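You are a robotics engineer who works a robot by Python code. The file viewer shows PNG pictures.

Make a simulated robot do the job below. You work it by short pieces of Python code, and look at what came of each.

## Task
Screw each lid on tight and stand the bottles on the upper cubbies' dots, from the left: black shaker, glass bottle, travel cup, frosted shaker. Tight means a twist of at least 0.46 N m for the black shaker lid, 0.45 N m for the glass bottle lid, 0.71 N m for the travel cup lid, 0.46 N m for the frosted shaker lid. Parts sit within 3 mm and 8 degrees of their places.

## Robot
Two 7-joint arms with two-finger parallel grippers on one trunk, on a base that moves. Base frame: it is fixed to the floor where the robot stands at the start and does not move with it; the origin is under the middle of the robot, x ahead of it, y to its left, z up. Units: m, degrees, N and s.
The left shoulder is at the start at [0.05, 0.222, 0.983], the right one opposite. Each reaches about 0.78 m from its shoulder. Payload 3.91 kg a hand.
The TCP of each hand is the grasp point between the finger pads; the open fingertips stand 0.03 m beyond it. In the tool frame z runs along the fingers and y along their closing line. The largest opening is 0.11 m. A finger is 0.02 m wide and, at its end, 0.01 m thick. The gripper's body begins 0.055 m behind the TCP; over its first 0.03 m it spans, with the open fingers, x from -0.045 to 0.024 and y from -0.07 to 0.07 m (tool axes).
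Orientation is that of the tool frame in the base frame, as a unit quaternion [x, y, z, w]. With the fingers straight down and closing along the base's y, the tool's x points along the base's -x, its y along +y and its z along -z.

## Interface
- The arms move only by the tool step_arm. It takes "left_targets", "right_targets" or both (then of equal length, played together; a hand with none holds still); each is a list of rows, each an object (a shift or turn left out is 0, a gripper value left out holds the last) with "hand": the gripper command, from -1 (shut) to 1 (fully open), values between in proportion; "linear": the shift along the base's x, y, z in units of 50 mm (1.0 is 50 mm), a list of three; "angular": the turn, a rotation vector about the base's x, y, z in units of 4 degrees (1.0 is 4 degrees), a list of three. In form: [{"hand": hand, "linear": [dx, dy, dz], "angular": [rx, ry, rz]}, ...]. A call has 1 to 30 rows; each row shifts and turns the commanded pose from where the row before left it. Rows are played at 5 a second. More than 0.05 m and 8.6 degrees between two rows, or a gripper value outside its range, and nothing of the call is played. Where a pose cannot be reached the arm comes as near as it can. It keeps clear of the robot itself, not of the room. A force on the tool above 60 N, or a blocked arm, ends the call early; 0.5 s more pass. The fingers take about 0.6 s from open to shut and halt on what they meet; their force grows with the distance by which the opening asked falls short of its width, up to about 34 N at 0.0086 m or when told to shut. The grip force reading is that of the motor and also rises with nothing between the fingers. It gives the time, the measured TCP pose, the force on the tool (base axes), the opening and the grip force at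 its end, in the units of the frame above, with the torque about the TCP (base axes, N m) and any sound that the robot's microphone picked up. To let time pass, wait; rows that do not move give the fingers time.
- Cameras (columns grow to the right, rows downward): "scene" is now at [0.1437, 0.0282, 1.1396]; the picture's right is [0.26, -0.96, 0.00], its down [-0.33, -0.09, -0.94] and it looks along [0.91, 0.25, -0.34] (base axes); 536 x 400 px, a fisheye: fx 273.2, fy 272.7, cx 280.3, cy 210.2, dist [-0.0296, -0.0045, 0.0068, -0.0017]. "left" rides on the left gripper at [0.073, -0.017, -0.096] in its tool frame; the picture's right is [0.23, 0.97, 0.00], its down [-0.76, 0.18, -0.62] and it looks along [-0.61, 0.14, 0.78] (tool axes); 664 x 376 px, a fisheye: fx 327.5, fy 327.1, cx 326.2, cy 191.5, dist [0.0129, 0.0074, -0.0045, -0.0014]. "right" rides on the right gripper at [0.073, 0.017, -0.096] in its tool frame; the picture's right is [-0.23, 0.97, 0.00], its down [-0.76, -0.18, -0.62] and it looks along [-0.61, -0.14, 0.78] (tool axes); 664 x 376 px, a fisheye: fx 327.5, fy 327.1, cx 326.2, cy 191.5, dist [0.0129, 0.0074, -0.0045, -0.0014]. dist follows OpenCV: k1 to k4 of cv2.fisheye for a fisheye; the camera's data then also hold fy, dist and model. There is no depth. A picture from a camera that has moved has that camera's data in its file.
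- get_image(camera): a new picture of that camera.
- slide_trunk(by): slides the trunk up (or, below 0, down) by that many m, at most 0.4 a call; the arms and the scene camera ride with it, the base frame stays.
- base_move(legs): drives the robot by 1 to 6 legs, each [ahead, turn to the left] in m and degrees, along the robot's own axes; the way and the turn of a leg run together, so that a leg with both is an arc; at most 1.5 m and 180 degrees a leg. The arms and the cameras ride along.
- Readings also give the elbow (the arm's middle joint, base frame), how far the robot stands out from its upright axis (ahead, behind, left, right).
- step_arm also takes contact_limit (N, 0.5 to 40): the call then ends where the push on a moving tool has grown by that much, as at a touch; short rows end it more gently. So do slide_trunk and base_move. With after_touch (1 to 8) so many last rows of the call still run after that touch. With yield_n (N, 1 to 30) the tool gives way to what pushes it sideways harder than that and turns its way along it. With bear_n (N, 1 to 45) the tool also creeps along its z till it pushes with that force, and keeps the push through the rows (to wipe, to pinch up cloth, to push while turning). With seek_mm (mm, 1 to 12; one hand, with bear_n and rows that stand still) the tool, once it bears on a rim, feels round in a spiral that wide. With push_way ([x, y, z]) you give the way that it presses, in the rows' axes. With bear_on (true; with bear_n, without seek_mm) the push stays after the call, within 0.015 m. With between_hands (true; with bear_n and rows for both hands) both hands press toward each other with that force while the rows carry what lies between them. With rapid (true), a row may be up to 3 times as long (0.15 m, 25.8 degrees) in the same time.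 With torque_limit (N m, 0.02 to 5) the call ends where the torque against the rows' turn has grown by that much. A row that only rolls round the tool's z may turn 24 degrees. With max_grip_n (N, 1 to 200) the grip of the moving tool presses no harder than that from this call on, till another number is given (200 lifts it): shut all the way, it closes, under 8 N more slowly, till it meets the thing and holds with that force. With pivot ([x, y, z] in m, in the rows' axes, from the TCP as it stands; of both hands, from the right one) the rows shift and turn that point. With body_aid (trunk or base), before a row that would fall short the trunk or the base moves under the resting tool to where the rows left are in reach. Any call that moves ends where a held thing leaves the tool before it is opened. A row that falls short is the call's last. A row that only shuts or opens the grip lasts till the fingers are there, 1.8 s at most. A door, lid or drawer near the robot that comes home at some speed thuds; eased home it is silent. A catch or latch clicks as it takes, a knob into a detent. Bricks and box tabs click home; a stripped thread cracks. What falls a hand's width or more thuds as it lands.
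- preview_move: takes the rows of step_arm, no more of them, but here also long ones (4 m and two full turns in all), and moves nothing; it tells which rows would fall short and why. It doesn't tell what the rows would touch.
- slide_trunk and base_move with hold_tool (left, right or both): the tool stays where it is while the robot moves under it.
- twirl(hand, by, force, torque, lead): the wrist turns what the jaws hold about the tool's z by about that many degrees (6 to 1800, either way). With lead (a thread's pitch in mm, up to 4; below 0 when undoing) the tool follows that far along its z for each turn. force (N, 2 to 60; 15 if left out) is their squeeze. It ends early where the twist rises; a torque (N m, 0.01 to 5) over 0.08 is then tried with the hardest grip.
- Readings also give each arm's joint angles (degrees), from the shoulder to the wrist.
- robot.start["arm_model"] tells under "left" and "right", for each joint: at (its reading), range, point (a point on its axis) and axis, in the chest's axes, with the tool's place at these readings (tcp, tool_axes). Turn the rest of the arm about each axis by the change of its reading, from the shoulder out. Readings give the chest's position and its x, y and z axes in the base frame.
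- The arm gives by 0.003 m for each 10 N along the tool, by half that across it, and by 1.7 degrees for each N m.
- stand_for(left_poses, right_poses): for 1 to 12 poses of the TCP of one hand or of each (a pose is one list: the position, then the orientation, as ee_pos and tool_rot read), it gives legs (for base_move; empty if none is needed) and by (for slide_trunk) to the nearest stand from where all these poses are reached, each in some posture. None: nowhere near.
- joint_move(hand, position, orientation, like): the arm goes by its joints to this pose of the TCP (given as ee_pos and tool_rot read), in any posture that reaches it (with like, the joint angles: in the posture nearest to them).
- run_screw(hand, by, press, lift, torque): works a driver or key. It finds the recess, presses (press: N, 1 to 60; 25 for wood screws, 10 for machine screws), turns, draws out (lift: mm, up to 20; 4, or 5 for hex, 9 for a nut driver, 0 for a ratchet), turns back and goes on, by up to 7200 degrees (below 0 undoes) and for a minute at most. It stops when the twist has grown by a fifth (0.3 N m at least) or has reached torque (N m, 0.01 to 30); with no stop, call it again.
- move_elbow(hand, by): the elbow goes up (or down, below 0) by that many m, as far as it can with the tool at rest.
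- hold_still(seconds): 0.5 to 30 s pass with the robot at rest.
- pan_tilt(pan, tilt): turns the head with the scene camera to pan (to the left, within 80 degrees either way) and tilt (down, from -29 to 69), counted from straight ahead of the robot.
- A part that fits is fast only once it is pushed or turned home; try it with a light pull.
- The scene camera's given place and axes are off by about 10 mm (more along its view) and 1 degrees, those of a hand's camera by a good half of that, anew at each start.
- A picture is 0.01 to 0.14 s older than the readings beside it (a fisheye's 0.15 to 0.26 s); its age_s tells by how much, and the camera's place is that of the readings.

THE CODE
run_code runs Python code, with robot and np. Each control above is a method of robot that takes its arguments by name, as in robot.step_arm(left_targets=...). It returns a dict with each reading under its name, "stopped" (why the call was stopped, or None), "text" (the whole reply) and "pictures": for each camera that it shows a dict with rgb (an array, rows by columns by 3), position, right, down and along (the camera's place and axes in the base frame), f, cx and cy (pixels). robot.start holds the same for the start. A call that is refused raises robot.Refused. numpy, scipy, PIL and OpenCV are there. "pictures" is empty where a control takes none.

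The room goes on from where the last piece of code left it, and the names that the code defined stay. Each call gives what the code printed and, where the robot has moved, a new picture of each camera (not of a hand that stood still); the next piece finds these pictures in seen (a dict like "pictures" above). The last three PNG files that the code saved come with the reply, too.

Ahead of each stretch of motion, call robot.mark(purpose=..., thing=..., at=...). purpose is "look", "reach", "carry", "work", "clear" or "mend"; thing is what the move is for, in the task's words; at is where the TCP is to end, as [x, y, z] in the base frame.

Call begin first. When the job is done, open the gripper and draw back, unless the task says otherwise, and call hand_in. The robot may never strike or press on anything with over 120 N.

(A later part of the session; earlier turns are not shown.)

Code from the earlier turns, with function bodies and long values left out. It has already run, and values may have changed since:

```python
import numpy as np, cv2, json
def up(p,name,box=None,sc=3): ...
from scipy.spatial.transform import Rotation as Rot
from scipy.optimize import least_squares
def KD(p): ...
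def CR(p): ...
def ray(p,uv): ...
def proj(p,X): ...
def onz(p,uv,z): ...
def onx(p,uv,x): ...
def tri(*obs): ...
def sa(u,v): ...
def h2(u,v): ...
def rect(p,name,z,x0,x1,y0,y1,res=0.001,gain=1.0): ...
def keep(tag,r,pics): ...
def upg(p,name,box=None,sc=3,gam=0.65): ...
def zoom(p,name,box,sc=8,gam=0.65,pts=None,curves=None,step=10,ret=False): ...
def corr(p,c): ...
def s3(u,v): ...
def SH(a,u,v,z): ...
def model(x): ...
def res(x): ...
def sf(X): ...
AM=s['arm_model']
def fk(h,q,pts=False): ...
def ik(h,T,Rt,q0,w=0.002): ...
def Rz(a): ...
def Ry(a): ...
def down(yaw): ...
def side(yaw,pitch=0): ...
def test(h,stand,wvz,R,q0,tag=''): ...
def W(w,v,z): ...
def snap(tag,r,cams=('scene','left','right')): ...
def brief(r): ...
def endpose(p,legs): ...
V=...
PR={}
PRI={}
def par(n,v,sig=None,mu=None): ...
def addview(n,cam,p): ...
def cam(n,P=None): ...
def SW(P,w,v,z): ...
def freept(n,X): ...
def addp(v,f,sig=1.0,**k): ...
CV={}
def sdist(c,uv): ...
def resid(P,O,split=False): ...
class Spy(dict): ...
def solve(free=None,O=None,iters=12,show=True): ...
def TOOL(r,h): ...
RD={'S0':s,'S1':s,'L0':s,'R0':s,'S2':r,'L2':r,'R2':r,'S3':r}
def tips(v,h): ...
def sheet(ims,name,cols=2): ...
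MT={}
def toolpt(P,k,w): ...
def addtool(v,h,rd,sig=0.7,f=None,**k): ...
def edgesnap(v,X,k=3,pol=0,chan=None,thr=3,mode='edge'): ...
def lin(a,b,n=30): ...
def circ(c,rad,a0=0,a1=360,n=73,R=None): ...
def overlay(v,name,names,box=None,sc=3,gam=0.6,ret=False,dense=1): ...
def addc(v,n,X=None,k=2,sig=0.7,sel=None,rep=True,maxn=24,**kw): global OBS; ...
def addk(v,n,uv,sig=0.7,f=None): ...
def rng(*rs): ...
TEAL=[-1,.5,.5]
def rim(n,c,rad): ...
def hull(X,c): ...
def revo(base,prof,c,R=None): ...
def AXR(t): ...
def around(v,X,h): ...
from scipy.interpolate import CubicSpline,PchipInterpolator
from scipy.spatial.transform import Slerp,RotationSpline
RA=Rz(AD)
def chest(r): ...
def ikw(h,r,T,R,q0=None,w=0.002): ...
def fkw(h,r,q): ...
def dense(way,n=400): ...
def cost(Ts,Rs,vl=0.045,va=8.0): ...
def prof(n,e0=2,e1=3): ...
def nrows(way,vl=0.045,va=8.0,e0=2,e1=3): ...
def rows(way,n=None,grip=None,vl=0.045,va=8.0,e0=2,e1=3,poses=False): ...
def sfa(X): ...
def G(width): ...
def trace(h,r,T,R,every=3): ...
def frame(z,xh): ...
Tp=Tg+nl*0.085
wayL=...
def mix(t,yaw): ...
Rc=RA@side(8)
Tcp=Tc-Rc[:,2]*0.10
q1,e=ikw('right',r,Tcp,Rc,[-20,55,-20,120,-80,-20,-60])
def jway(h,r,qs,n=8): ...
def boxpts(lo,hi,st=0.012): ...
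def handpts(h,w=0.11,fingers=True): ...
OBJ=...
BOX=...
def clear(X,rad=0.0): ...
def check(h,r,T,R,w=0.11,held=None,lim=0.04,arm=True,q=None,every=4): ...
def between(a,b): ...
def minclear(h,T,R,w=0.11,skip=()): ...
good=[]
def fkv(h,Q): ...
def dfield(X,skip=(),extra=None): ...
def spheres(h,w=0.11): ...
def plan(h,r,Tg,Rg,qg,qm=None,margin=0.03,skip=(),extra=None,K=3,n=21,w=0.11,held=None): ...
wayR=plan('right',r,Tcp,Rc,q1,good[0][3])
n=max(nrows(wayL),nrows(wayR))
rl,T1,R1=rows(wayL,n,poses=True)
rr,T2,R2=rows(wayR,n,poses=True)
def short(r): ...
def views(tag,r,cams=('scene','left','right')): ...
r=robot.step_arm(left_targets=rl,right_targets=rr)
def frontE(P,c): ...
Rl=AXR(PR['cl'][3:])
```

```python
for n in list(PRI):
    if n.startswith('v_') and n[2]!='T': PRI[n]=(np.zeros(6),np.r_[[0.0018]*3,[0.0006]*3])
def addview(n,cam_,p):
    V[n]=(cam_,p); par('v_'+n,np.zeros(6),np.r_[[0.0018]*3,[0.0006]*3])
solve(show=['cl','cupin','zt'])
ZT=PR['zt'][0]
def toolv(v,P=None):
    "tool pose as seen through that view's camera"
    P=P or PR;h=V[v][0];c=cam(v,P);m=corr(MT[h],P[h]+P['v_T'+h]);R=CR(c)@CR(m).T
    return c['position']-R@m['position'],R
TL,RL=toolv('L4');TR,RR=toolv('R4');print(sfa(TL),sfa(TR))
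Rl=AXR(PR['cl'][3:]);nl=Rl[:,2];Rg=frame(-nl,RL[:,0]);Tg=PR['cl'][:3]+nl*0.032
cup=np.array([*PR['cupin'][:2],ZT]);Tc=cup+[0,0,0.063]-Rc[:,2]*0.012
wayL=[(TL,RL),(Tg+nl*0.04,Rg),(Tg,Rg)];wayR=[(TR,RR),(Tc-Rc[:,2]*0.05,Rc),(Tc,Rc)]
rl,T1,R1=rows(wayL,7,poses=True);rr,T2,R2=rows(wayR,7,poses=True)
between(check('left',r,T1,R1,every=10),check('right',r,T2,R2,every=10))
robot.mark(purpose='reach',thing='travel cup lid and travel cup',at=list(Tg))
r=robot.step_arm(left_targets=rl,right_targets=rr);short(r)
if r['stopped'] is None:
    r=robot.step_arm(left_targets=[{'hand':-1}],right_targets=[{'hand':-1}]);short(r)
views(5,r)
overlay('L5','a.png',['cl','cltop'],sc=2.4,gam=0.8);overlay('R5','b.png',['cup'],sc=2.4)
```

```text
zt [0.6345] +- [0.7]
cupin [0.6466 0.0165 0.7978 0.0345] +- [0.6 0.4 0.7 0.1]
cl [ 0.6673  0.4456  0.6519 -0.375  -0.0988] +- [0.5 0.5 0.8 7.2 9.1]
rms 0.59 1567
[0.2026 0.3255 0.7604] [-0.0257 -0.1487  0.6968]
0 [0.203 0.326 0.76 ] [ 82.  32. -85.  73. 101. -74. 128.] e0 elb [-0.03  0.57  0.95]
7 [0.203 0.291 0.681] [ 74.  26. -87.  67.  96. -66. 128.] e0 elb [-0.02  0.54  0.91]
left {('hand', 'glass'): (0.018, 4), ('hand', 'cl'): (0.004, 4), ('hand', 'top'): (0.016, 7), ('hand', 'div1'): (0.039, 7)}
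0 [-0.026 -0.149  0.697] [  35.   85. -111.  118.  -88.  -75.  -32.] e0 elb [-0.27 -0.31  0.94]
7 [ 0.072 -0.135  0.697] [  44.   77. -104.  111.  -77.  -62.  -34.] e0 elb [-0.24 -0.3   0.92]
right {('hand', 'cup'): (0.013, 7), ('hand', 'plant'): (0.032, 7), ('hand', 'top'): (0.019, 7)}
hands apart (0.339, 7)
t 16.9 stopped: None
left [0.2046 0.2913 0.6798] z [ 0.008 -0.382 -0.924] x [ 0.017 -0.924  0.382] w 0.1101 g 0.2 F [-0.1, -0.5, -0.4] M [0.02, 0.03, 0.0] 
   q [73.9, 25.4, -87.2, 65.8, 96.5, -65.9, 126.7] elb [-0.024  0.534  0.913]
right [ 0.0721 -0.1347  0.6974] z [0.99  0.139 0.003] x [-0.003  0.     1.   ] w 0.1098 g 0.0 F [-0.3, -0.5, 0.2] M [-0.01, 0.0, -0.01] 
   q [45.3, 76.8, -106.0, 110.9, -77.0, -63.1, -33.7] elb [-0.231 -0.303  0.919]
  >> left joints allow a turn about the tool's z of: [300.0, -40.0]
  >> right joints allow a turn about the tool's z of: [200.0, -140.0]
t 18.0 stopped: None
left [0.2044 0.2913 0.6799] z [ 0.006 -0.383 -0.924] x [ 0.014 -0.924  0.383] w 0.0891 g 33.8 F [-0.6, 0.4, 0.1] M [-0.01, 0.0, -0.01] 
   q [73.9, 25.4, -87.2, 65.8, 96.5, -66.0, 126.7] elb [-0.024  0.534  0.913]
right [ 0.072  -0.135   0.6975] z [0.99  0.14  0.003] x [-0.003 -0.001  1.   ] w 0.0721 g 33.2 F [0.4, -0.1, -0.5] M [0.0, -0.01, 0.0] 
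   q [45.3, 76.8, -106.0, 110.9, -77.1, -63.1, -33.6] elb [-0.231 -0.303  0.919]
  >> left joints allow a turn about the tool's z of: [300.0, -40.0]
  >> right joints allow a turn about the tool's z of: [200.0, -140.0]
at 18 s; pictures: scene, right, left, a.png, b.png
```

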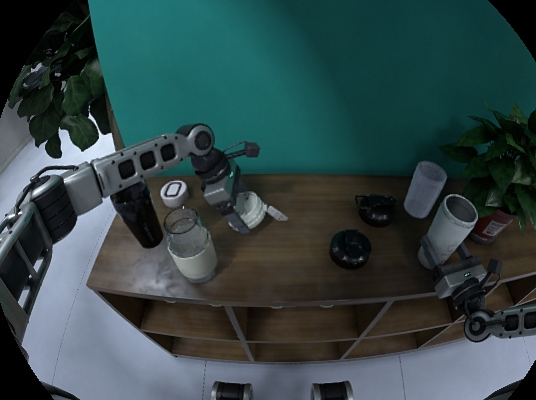

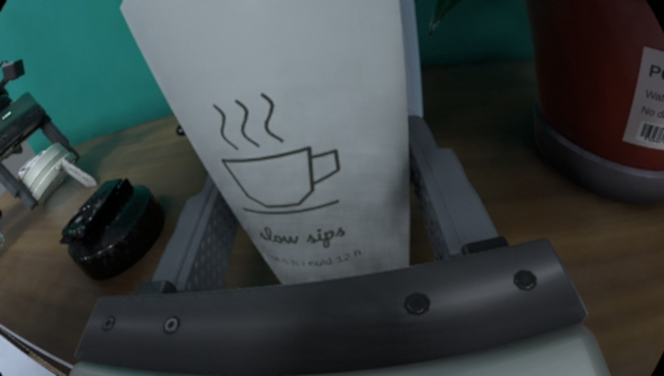

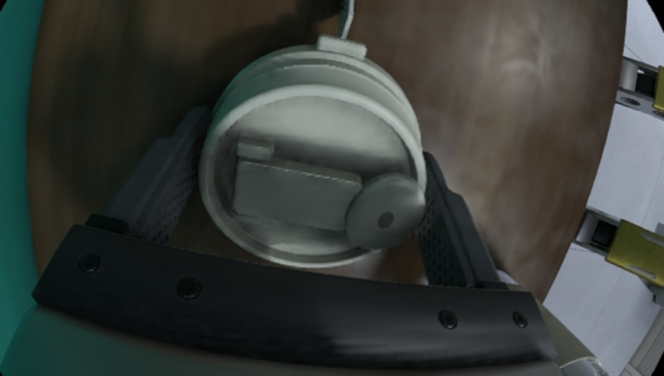

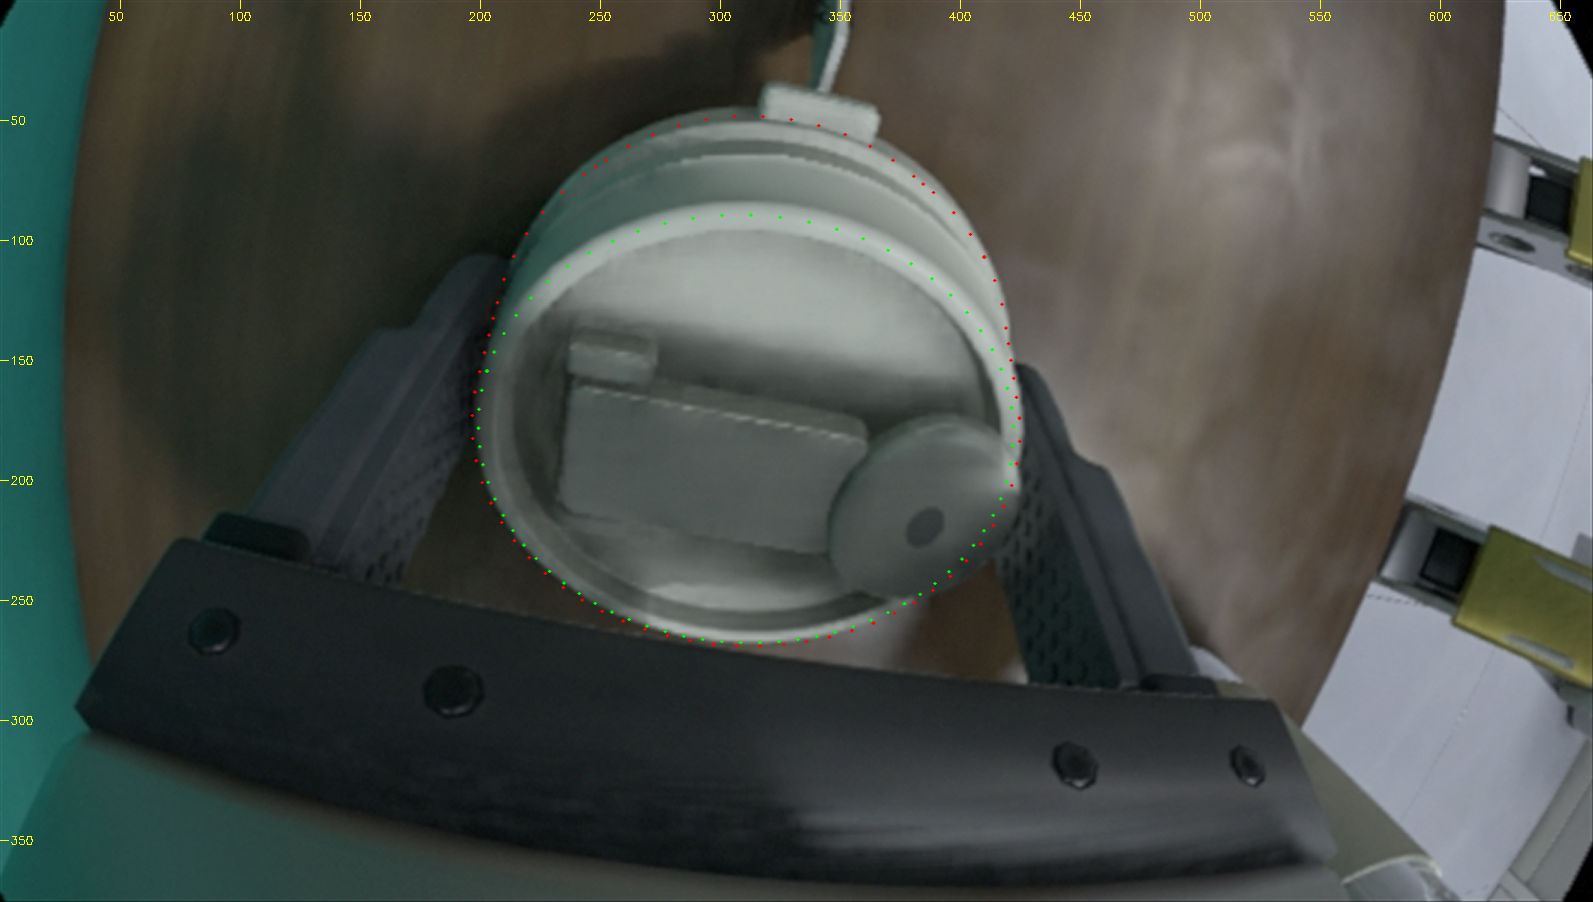

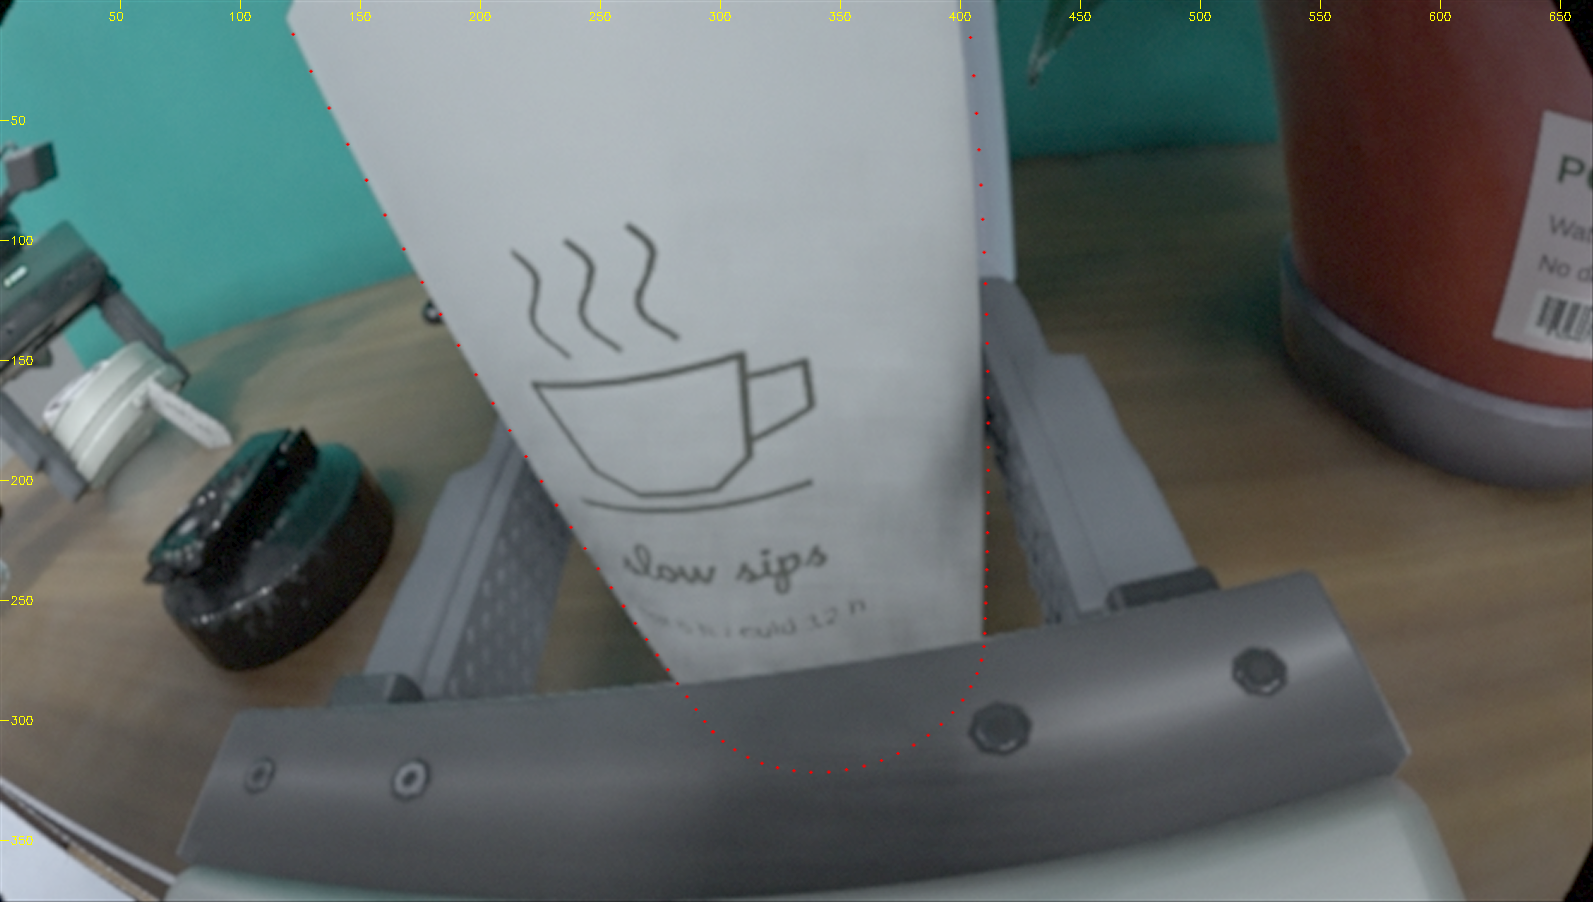

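```python
TL,RL=toolv('L5');TR,RR=toolv('R5');print(sfa(TL),sfa(TR))
del OBJ['cup'],OBJ['cl']
def cylpts(c,rad,h0,h1,ax,st=0.02):
    R=frame(ax,[0.3,0.9,0.1]);return np.concatenate([circ(np.array(c)+np.array(ax)*z,rad,n=17,R=R) for z in np.linspace(h0,h1,max(2,int((h1-h0)/st)+1))])
cupT=RR.T@(cup-TR);print('cup base in tool',cupT)
heldR=cylpts(cupT,0.042,0,0.163,[1,0,0]);heldL=np.r_[cylpts([0,0,0.032],0.046,0,0.04,[0,0,-1]),lin([.045,0,.02],[.08,0,.08],5)]
spot=W(0.06,0.20,ZT);Rh=RA@side(33);Th=spot-Rh@cupT;Th[2]=TR[2]-0.0003
def sl(Ra,Rb,t): return Slerp([0,1],Rot.from_matrix([Ra,Rb]))(t).as_matrix()
wayR=[(TR,RR),(TR+RA@[-.008,.005,.035],RR),(TR+RA@[-.03,.07,.065],sl(RR,Rh,.25)),(Th+RA@[-.005,-.08,.065],sl(RR,Rh,.8)),(Th+RA@[0,-.008,.03],Rh),(Th+[0,0,.006],Rh)]
Rs=RA@down(83);Ts=spot+[0,0,0.163+0.032+0.03]
wayL=[(TL,RL),(TL+[0,0,.04]+RA@[0,.005,0],RL),(W(.195,.285,.80),sl(RL,Rs,.5)),(W(.15,.255,.885),sl(RL,Rs,.9)),(W(.09,.215,.895),Rs),(Ts+[0,0,.012],Rs)]
rl,T1,R1=rows(wayL,18,poses=True);rr,T2,R2=rows(wayR,16,poses=True)
rr+= [{'linear':[0,0,-0.004/0.05]},{'linear':[0,0,-0.002/0.05]}];T2=np.r_[T2,[Th+[0,0,.002],Th]];R2=Rot.from_matrix(np.r_[R2.as_matrix(),[Rh,Rh]])
a=check('left',r,T1,R1,0.09,heldL,every=9);b=check('right',r,T2,R2,0.072,heldR,every=9);between(a,b)
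between([T1[i]+heldL@R1[i].as_matrix().T for i in range(19)],[T2[i]+heldR@R2[i].as_matrix().T for i in range(19)])
print(np.abs(np.linalg.norm([q['linear'] for q in rl+rr],axis=1)).max())
print(robot.preview_move(left_targets=rl,right_targets=rr)['text'])
```

```text
[0.2027 0.2913 0.6805] [ 0.0724 -0.1346  0.6977]
cup base in tool [-0.0632  0.0005  0.0117]
0 [0.203 0.291 0.681] [ 74.  26. -87.  67.  96. -66. 127.] e0 elb [-0.02  0.54  0.91]
9 [0.178 0.273 0.85 ] [ 95.  21. -88.  74.  98. -90. 139.] e0 elb [-0.01  0.51  1.01]
18 [0.06  0.2   0.871] [100.  14. -87.  95. 100. -94. 164.] e0 elb [-0.    0.48  1.04]
left {('hand', 'glass'): (0.018, 2), ('hand', 'top'): (0.015, 0), ('hand', 'div1'): (0.038, 0), ('held', 'top'): (-0.0, 0), ('held', 'div1'): (0.021, 0)}
0 [ 0.072 -0.135  0.698] [  45.   77. -106.  111.  -77.  -63.  -34.] e0 elb [-0.23 -0.3   0.92]
9 [0.044 0.059 0.763] [  48.   64. -103.  133.  -64.  -60.  -66.] e0 elb [-0.18 -0.28  0.88]
18 [0.05  0.194 0.697] [  44.   36. -103.  113.  -64.  -59.  -70.] e0 elb [-0.12 -0.18  0.8 ]
right {('hand', 'lidA'): (0.034, 13), ('hand', 'top'): (0.019, 18), ('held', 'lidA'): (0.015, 10), ('held', 'top'): (0.0, 18)}
hands apart (0.079, 18)
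hands apart (0.012, 13)
0.5939873354751972
every row is in reach
at 18 s; pictures: scene
```

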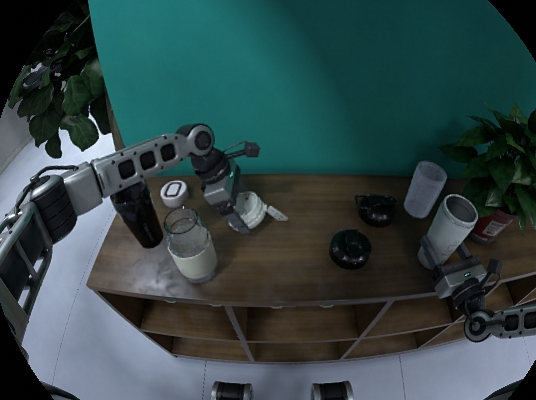

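```python
wayR=[(TR,RR),(TR+RA@[-.008,.005,.035],RR),(TR+RA@[-.045,.07,.065],sl(RR,Rh,.25)),(Th+RA@[-.02,-.08,.065],sl(RR,Rh,.8)),(Th+RA@[0,-.008,.03],Rh),(Th+[0,0,.006],Rh)]
rl,T1,R1=rows(wayL,22,poses=True);rr,T2,R2=rows(wayR,15,poses=True)
rr+= [{'linear':[0,0,-0.004/0.05]},{'linear':[0,0,-0.002/0.05]}]+[{}]*5;T2=np.r_[T2,[Th+[0,0,.002]]+[Th]*6];R2=Rot.from_matrix(np.r_[R2.as_matrix(),[Rh]*7])
rr=[dict(q,hand=-1) for q in rr]
a=check('left',r,T1,R1,0.09,heldL,arm=False);b=check('right',r,T2,R2,0.072,heldR,arm=False);between(a,b)
between([T1[i]+heldL@R1[i].as_matrix().T for i in range(23)],[T2[i]+heldR@R2[i].as_matrix().T for i in range(23)])
pv=robot.preview_move(left_targets=rl,right_targets=rr)['text'];print(pv)
if 'every row' in pv:
    robot.mark(purpose='carry',thing='travel cup and its lid',at=list(Ts))
    r=robot.step_arm(left_targets=rl,right_targets=rr);short(r);views(6,r)
    overlay('L6','a.png',[],sc=2.4,gam=0.8);overlay('S6','b.png',[],(170,60,400,330),5)
```

```text
left {('hand', 'glass'): (0.018, 3), ('hand', 'top'): (0.015, 0), ('hand', 'div1'): (0.038, 0), ('held', 'top'): (-0.0, 0), ('held', 'div1'): (0.021, 0)}
right {('hand', 'lidA'): (0.035, 13), ('hand', 'top'): (0.019, 22), ('held', 'lidA'): (0.015, 9), ('held', 'top'): (0.0, 17)}
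hands apart (0.079, 22)
hands apart (0.031, 17)
every row is in reach
t 22.7 stopped: None
left [0.0627 0.1992 0.8723] z [ 0.  0. -1.] x [-0.125 -0.992  0.   ] w 0.0891 g 33.9 F [0.5, -0.4, -0.9] M [0.02, 0.01, 0.0] 
   q [101.1, 14.2, -88.3, 94.6, 101.1, -93.6, 163.8] elb [-0.004  0.48   1.038]
right [0.0501 0.1941 0.6954] z [0.838 0.545 0.003] x [-0.003 -0.002  1.   ] w 0.0721 g 34.0 F [1.0, -1.2, 3.7] M [0.03, -0.04, -0.02] 
   q [46.3, 35.8, -106.1, 113.1, -63.3, -60.9, -68.2] elb [-0.112 -0.179  0.803]
  >> left joints allow a turn about the tool's z of: [330.0, -10.0]
  >> right joints allow a turn about the tool's z of: [360.0, -120.0]
at 23 s; pictures: scene, right, left, a.png, b.png
```

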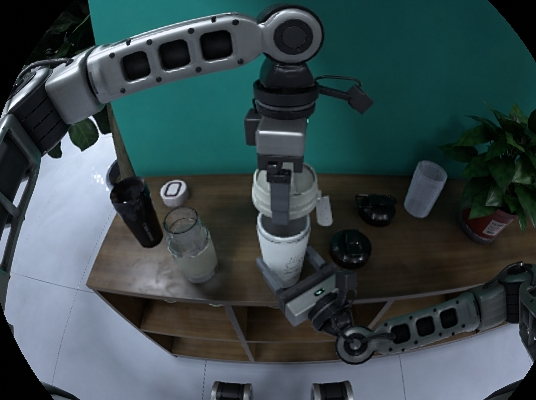

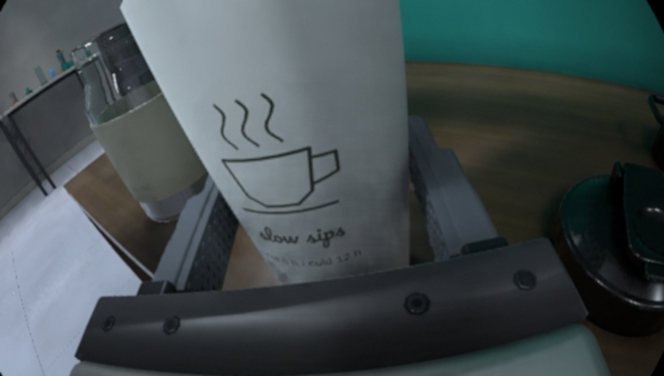

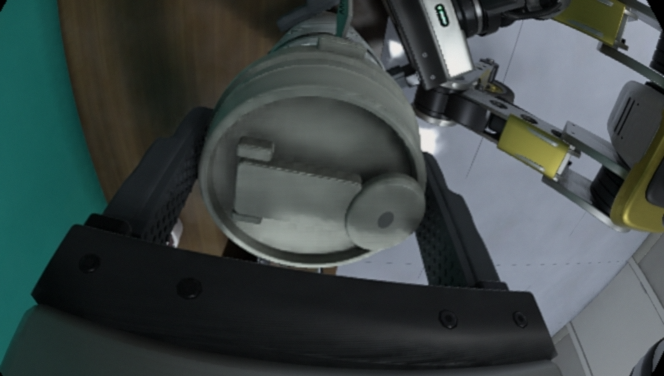

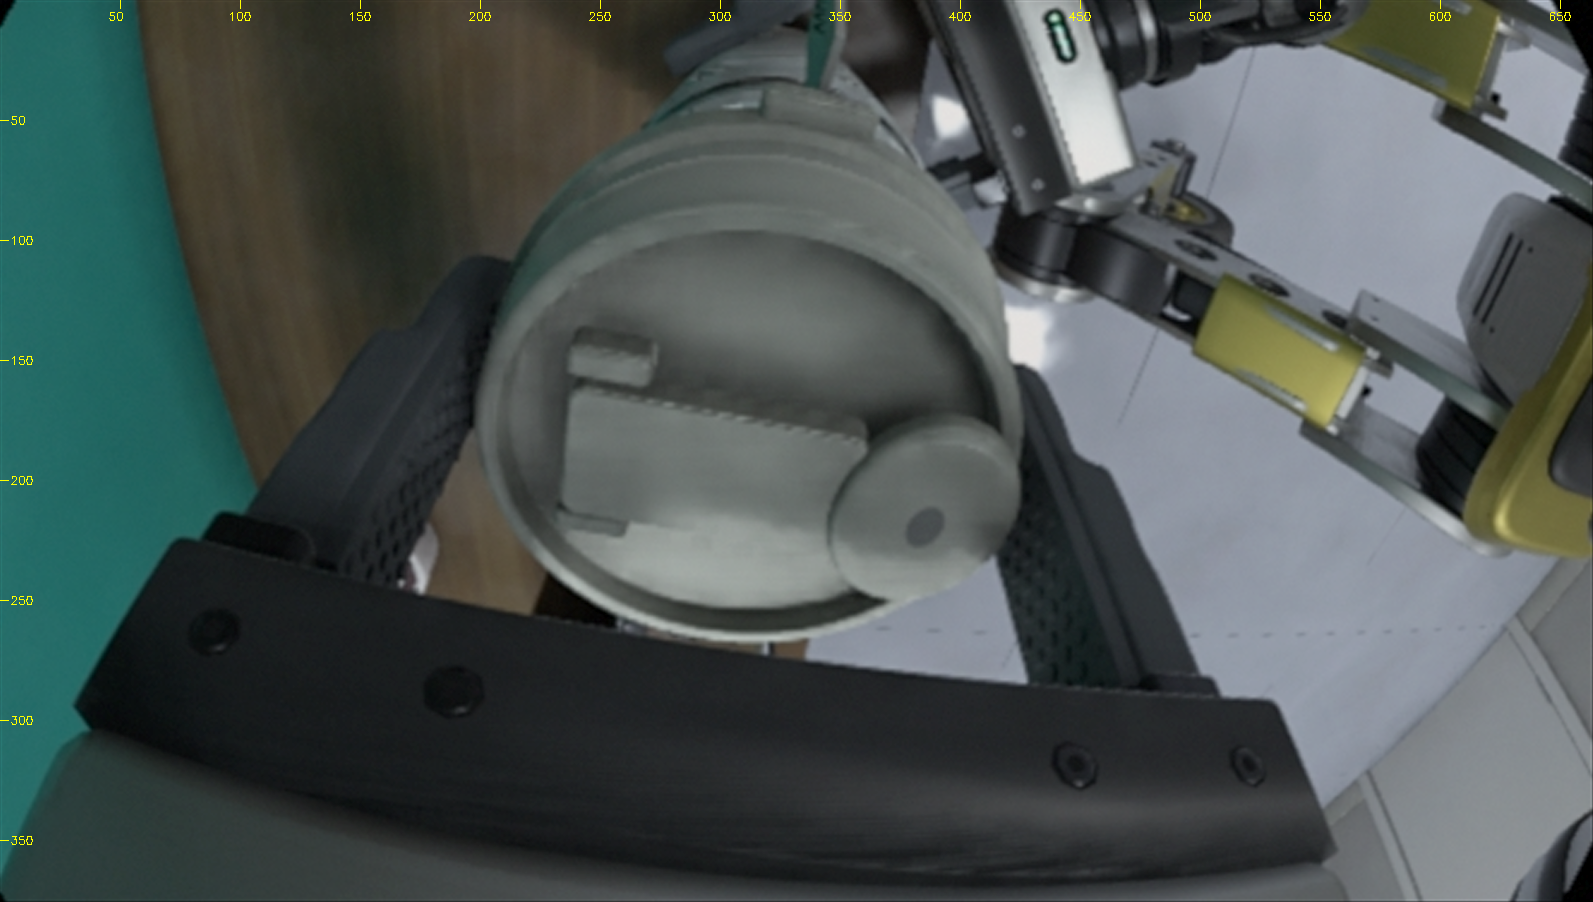

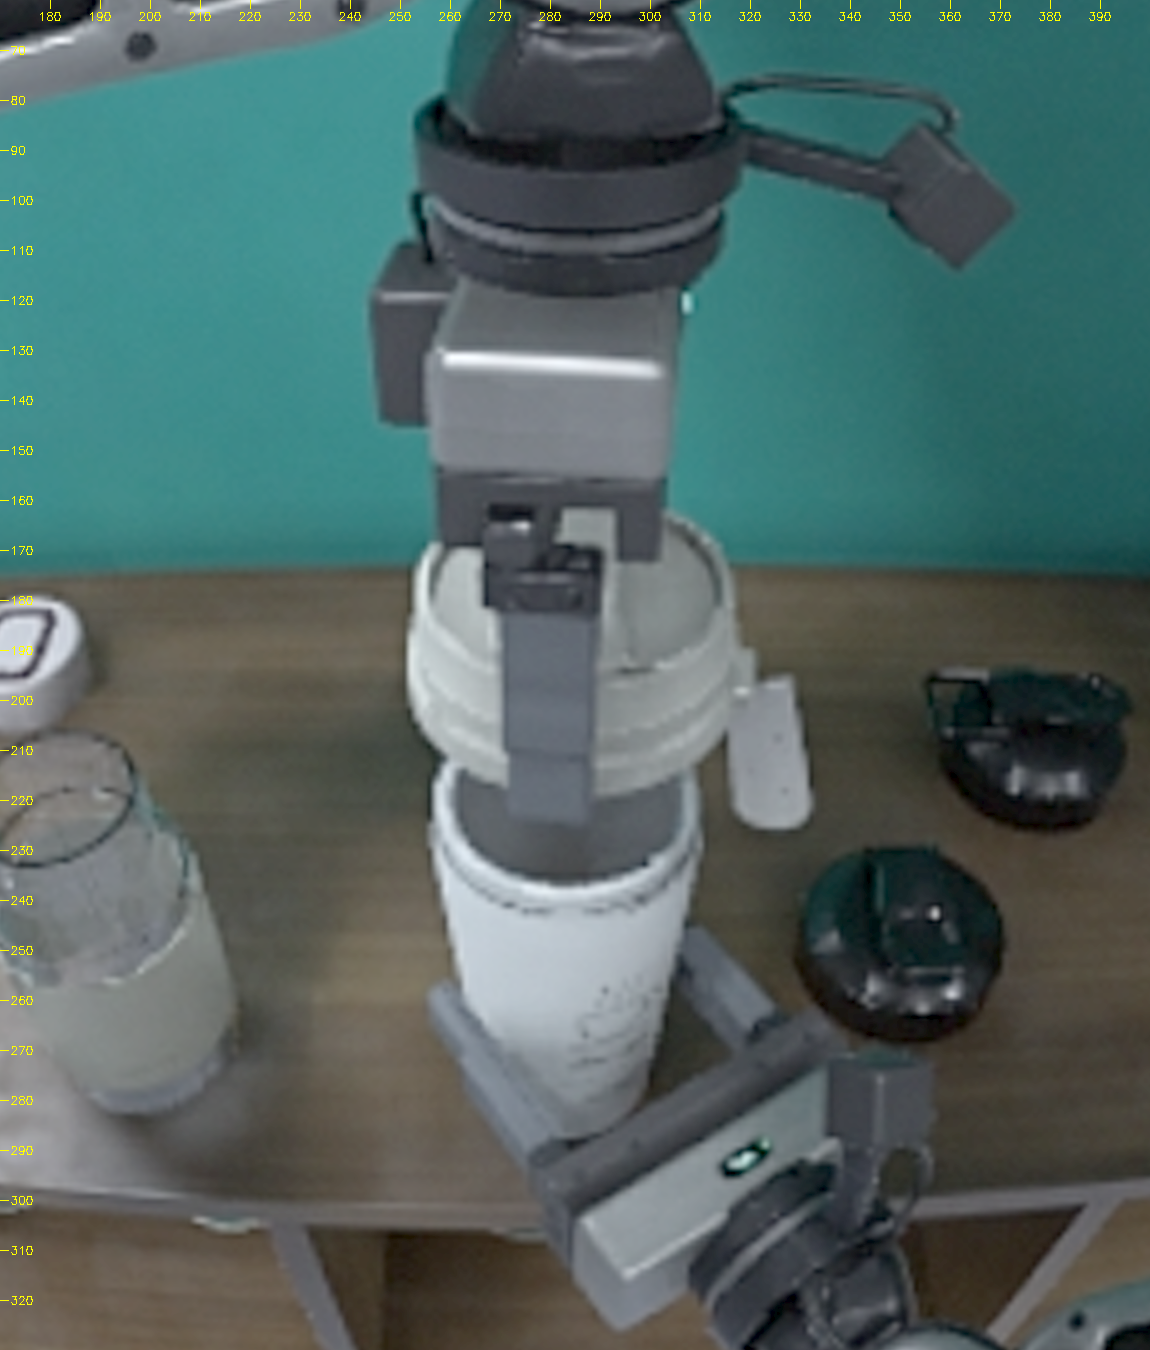

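```python
par('clI',[0.0375,0.0425,0.018],0.004)
def lidmodel(n):
    CV[n]=lambda P,c:revo(P[n][:3],[(0.0,P['clP'][0]),(0.012,P['clP'][1]),(P['clP'][3],P['clP'][2])],c,AXR(P[n][3:]))
    CV[n+'in']=lambda P,c:circ(P[n][:3]+AXR(P[n][3:])[:,2]*P['clP'][3],P['clI'][0],R=AXR(P[n][3:]))
    CV[n+'top']=lambda P,c:circ(P[n][:3]+AXR(P[n][3:])[:,2]*P['clP'][3],P['clP'][2],R=AXR(P[n][3:]))
lidmodel('cl')
TL,RL=toolv('L6');TR,RR=toolv('R6');print(sfa(TL),sfa(TR))
par('cl6',[*(TL+RL@[0.001,0,0.032]),0,0],[.005,.005,.003,.1,.1]);lidmodel('cl6')
def cupmodel(n):
    hh=lambda P:P['cupin'][2]-P['zt'][0]
    CV[n]=lambda P,c:revo(P[n][:3],[(0.004,P['cupP'][0]),(0.145,P['cupP'][1]),(hh(P)-0.001,P['cupP'][2])],c,AXR(P[n][3:]))
    CV[n+'in']=lambda P,c:circ(P[n][:3]+AXR(P[n][3:])[:,2]*hh(P),P['cupin'][3],R=AXR(P[n][3:]))
b=TR+RR@cupT;par('cup6',[b[0],b[1],ZT,0,0],[.004,.004,.0005,.02,.02]);cupmodel('cup6')
b=cup;par('cup5',[b[0],b[1],ZT,0,0],[.002,.002,.0003,.01,.01]);cupmodel('cup5')
for it in range(3):
    k=[5,3,2][it]
    addc('L4','clin',k=2.5,pol=-1,sel=lambda u,v:(u<345)|(v<78))
    addc('L6','cl6',k=k,sel=lambda u,v:((u<262)&(v<250)&((v<105)|(v>195)))|((u>385)&(v<150))|((v>255)&(u<355)),maxn=36)
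    addc('L6','cl6in',k=k,pol=-1,sel=lambda u,v:((u<350)|(v<165)),maxn=36)
    addc('S6','cl6',k=2.5,pol=1,sel=lambda u,v:((u<258)&(v>172)&(v<211))|((u>303)&(v<188))|((v>213)&(u>262)&(u<305)&((u<269)|(u>290))),maxn=30)
    addc('S6','cl6in',k=2,pol=-1,sel=lambda u,v:((u<266)&(v>172))|(u>304),maxn=30)
    addc('S6','cup6in',k=2.5,pol=-1,sel=lambda u,v:v>216)
    addc('S6','cup6',k=2.5,pol=1,sel=lambda u,v:((v>216)&(v<244))|((u<270)&(v>216)&(v<257))|((u>290)&(v>257)&(v<272))|((v>282)&(u>285)&(u<295)),maxn=30)
    addc('R6','cup6',k=k,pol=1,sel=lambda u,v:(v<110)&(v>12)|((u<300)&(v<170)&(v>12)),maxn=30)
    addc('S6','back',k=2,chan=TEAL,sel=rng((150,245),(325,405)),maxn=10);addc('S6','glassr',k=1.5,mode='dark');addc('S6','lidA',k=2,pol=-1,sel=lambda u,v:v<262);addc('S6','lidS',k=2,pol=1)
    addc('R6','back',k=3,chan=TEAL,sel=rng((415,620)),maxn=10);addc('L6','back',k=3,chan=TEAL,sel=lambda u,v:v<190,maxn=10)
    solve(show=['cl6','cup6','clP','clI','cl','v_L6','v_R6','v_S6'] if it==2 else False)
def top(n,h): return PR[n][:3]+AXR(PR[n][3:])[:,2]*h
TL,RL=toolv('L6')
print('cup top',sfa(top('cup6',0.1633)),'lid bottom',sfa(PR['cl6'][:3]),'lid in tool',RL.T@(PR['cl6'][:3]-TL),RL.T@AXR(PR['cl6'][3:])[:,2])
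overlay('L6','a.png',['cl6','cl6in','cup6','cl6top'],(170,0,470,290),4,gam=0.8);overlay('S6','b.png',['cl6','cl6in','cup6','cup6in'],(230,150,350,300),8);overlay('R6','c.png',['cup6','lidA'],sc=2.4)
```

```text
[0.06   0.201  0.8714] [0.0507 0.1954 0.6978]
rms 0.65 1886
rms 0.59 1889
cl [ 0.6667  0.4454  0.653  -0.3837 -0.107 ] +- [0.5 0.5 0.6 5.5 6.3]
clP [0.0435 0.0455 0.0411 0.0373] +- [0.4 0.1 0.1 0.4]
v_S6 [-0.0005  0.0004  0.0004 -0.0002  0.0001  0.0003] +- [1.1 1.1 1.2 0.5 0.5 0.5]
v_L6 [ 0.0002 -0.0027 -0.0017 -0.0009  0.0005 -0.0013] +- [1.7 1.3 1.6 0.5 0.5 0.5]
v_R6 [-0.0004 -0.0001  0.0008  0.0002  0.0006 -0.0003] +- [1.5 1.7 1.6 0.4 0.5 0.5]
clI [0.0381 0.0425 0.018 ] +- [0.1 4.  4. ]
cl6 [ 0.5475  0.3357  0.8424  0.0087 -0.0036] +- [0.5 0.4 0.7 3.9 3.9]
cup6 [ 0.5461  0.3373  0.6343  0.0051 -0.0044] +- [0.7 0.6 0.5 3.1 3.2]
rms 0.58 1888
cup top [0.0596 0.2013 0.7976] lid bottom [0.0616 0.2001 0.8424] lid in tool [ 0.0007 -0.0003  0.0305] [ 0.0037  0.0022 -1.    ]
at 23 s; pictures: a.png, b.png, c.png
```

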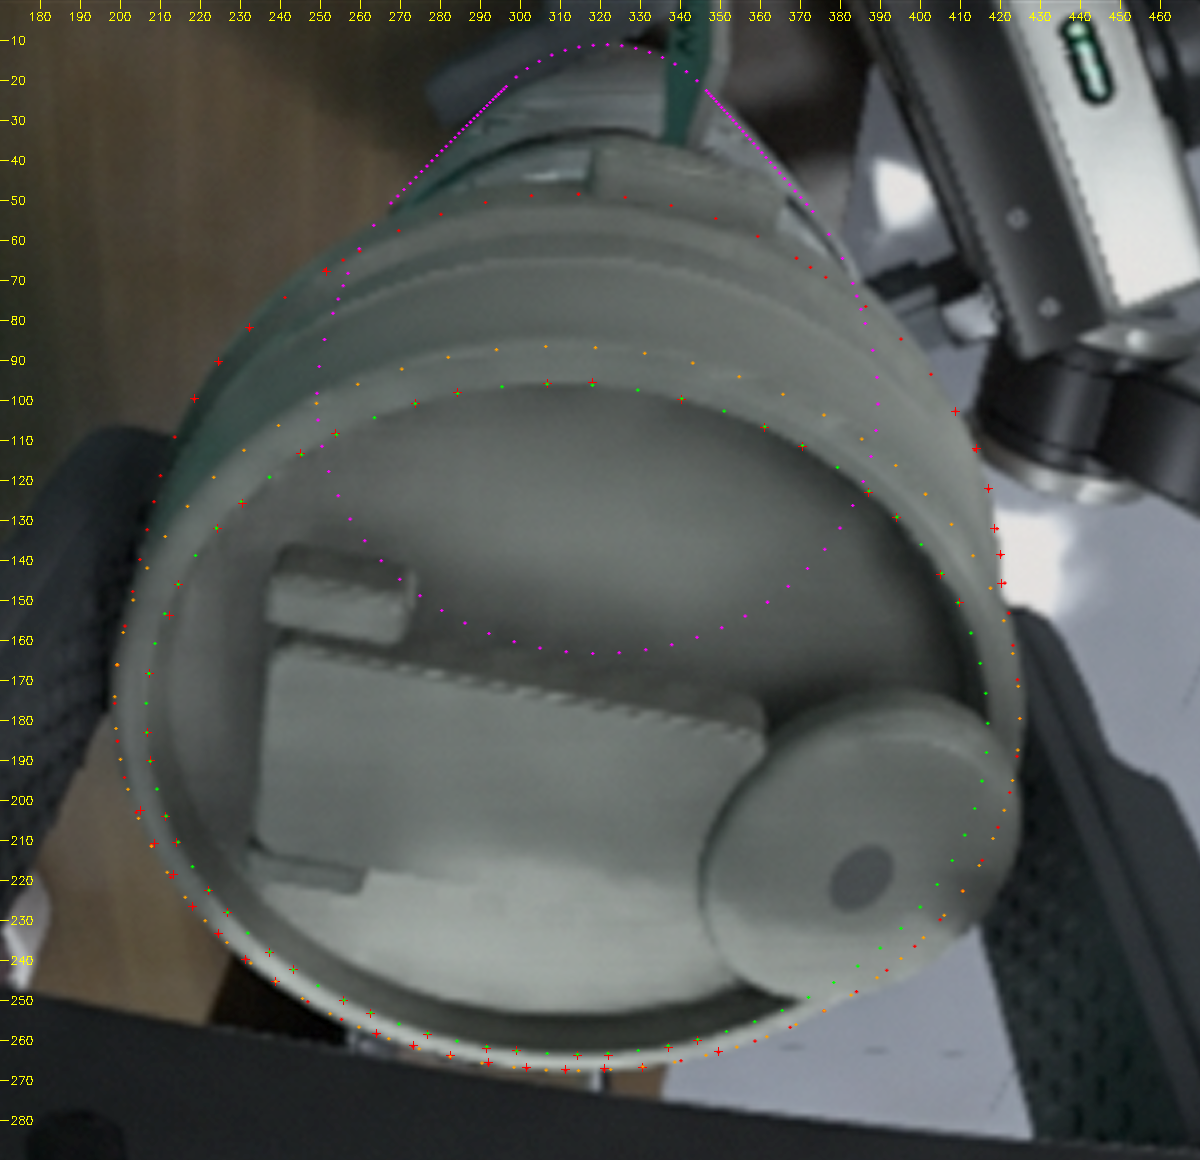

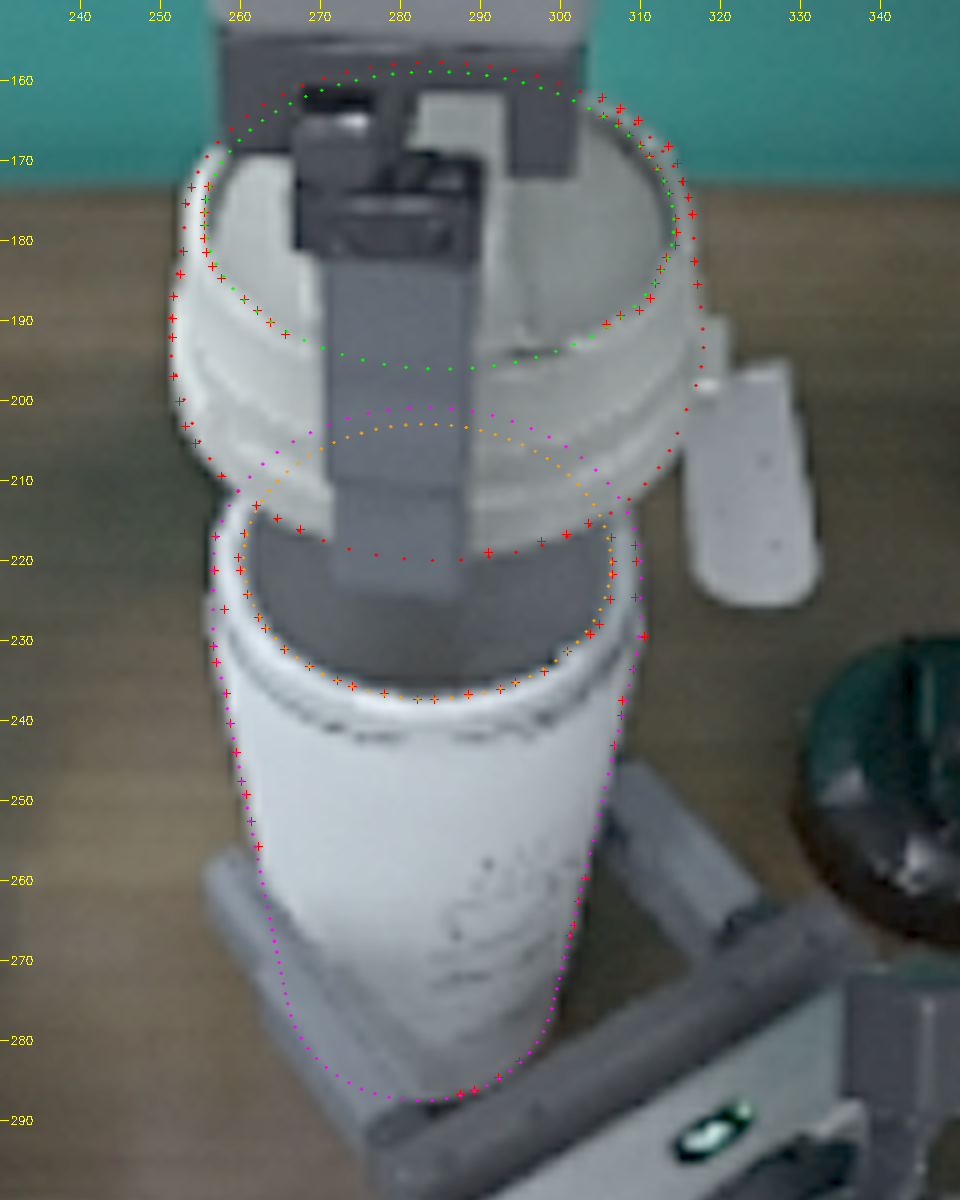

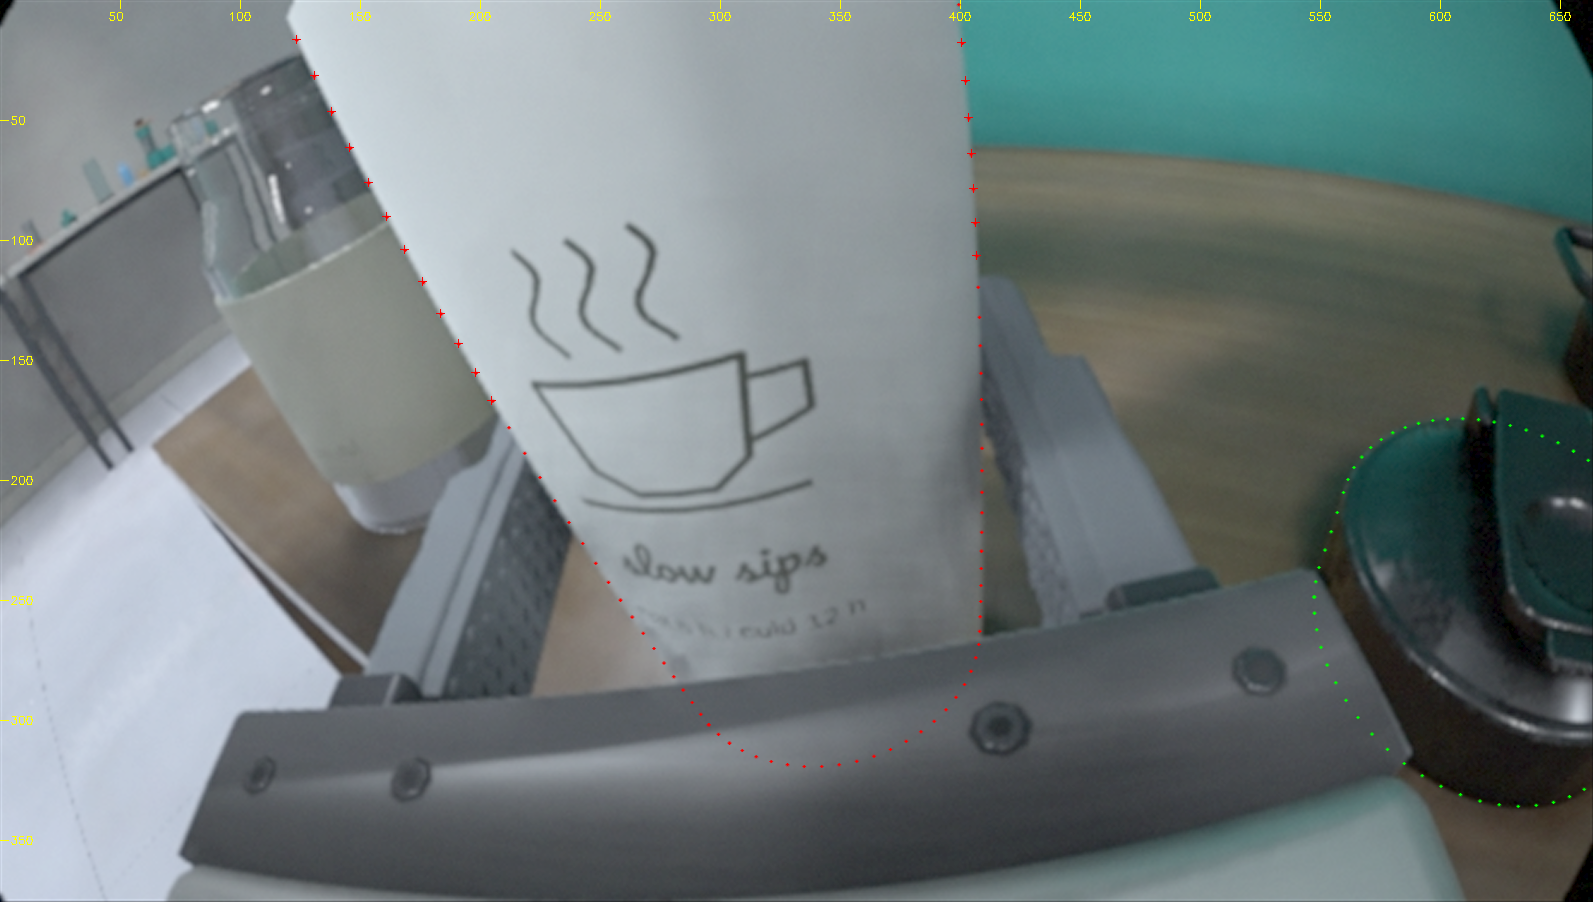

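```python
def lrow(d,ang=None,**k):
    o={'linear':[float(a) for a in np.array(d)/0.05]}
    if ang is not None:o['angular']=[float(a) for a in np.array(ang)/4]
    o.update(k);return o
d=top('cup6',0.1633)-PR['cl6'][:3];print(d)
robot.mark(purpose='carry',thing='travel cup lid',at=list(top('cup6',0.1633)+[0,0,0.02]))
rl=[lrow([d[0]*.5,d[1]*.5,-0.012]),lrow([d[0]*.5,d[1]*.5,-0.018]),lrow([0,0,-0.009])]
r=robot.step_arm(left_targets=rl);z0=r['left_ee_pos'][2];print(r['left_ee_pos'],r['left_force'])
r=robot.step_arm(left_targets=[lrow([0,0,-0.003])]*9,contact_limit=3);short(r);views(7,r)
print('lid bottom below rim',0.7976-(r['left_ee_pos'][2]-0.0305))
overlay('L7','a.png',['cup6'],sc=2.4,gam=0.8);overlay('S7','b.png',['cup6'],(230,150,350,300),8);overlay('R7','c.png',[],sc=2.4)
```

```text
[-0.0022  0.0007 -0.0448]
[0.545, 0.3353, 0.8331] [-0.4, -1.2, -0.3]
t 25.7 stopped: stopped in row 8 (left hand): the force on the tool changed by as much as was asked; the commanded pose now lies on the row's line, as far along as the tool got
left [0.0602 0.2004 0.8141] z [ 0.002  0.001 -1.   ] x [-0.125 -0.992 -0.001] w 0.0891 g 34.0 F [-0.2, 1.1, 0.0] M [0.03, -0.12, 0.05] 
   q [96.0, 14.9, -93.2, 97.3, 95.4, -87.7, 165.1] elb [-0.002  0.485  1.017]
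right [0.0498 0.1942 0.6955] z [0.838 0.545 0.003] x [-0.003 -0.002  1.   ] w 0.0721 g 34.2 F [0.7, 0.3, 1.4] M [0.02, 0.0, -0.02] 
   q [46.1, 35.8, -106.2, 112.8, -63.7, -60.8, -67.9] elb [-0.113 -0.177  0.806]
  >> left joints allow a turn about the tool's z of: [330.0, -10.0]
  >> stopped in row 8 (left hand): the force on the tool changed by as much as was asked; the commanded pose now lies on the row's line, as far along as the tool got
lid bottom below rim 0.013999999999999901
at 26 s; pictures: scene, right, left, a.png, b.png, c.png
```

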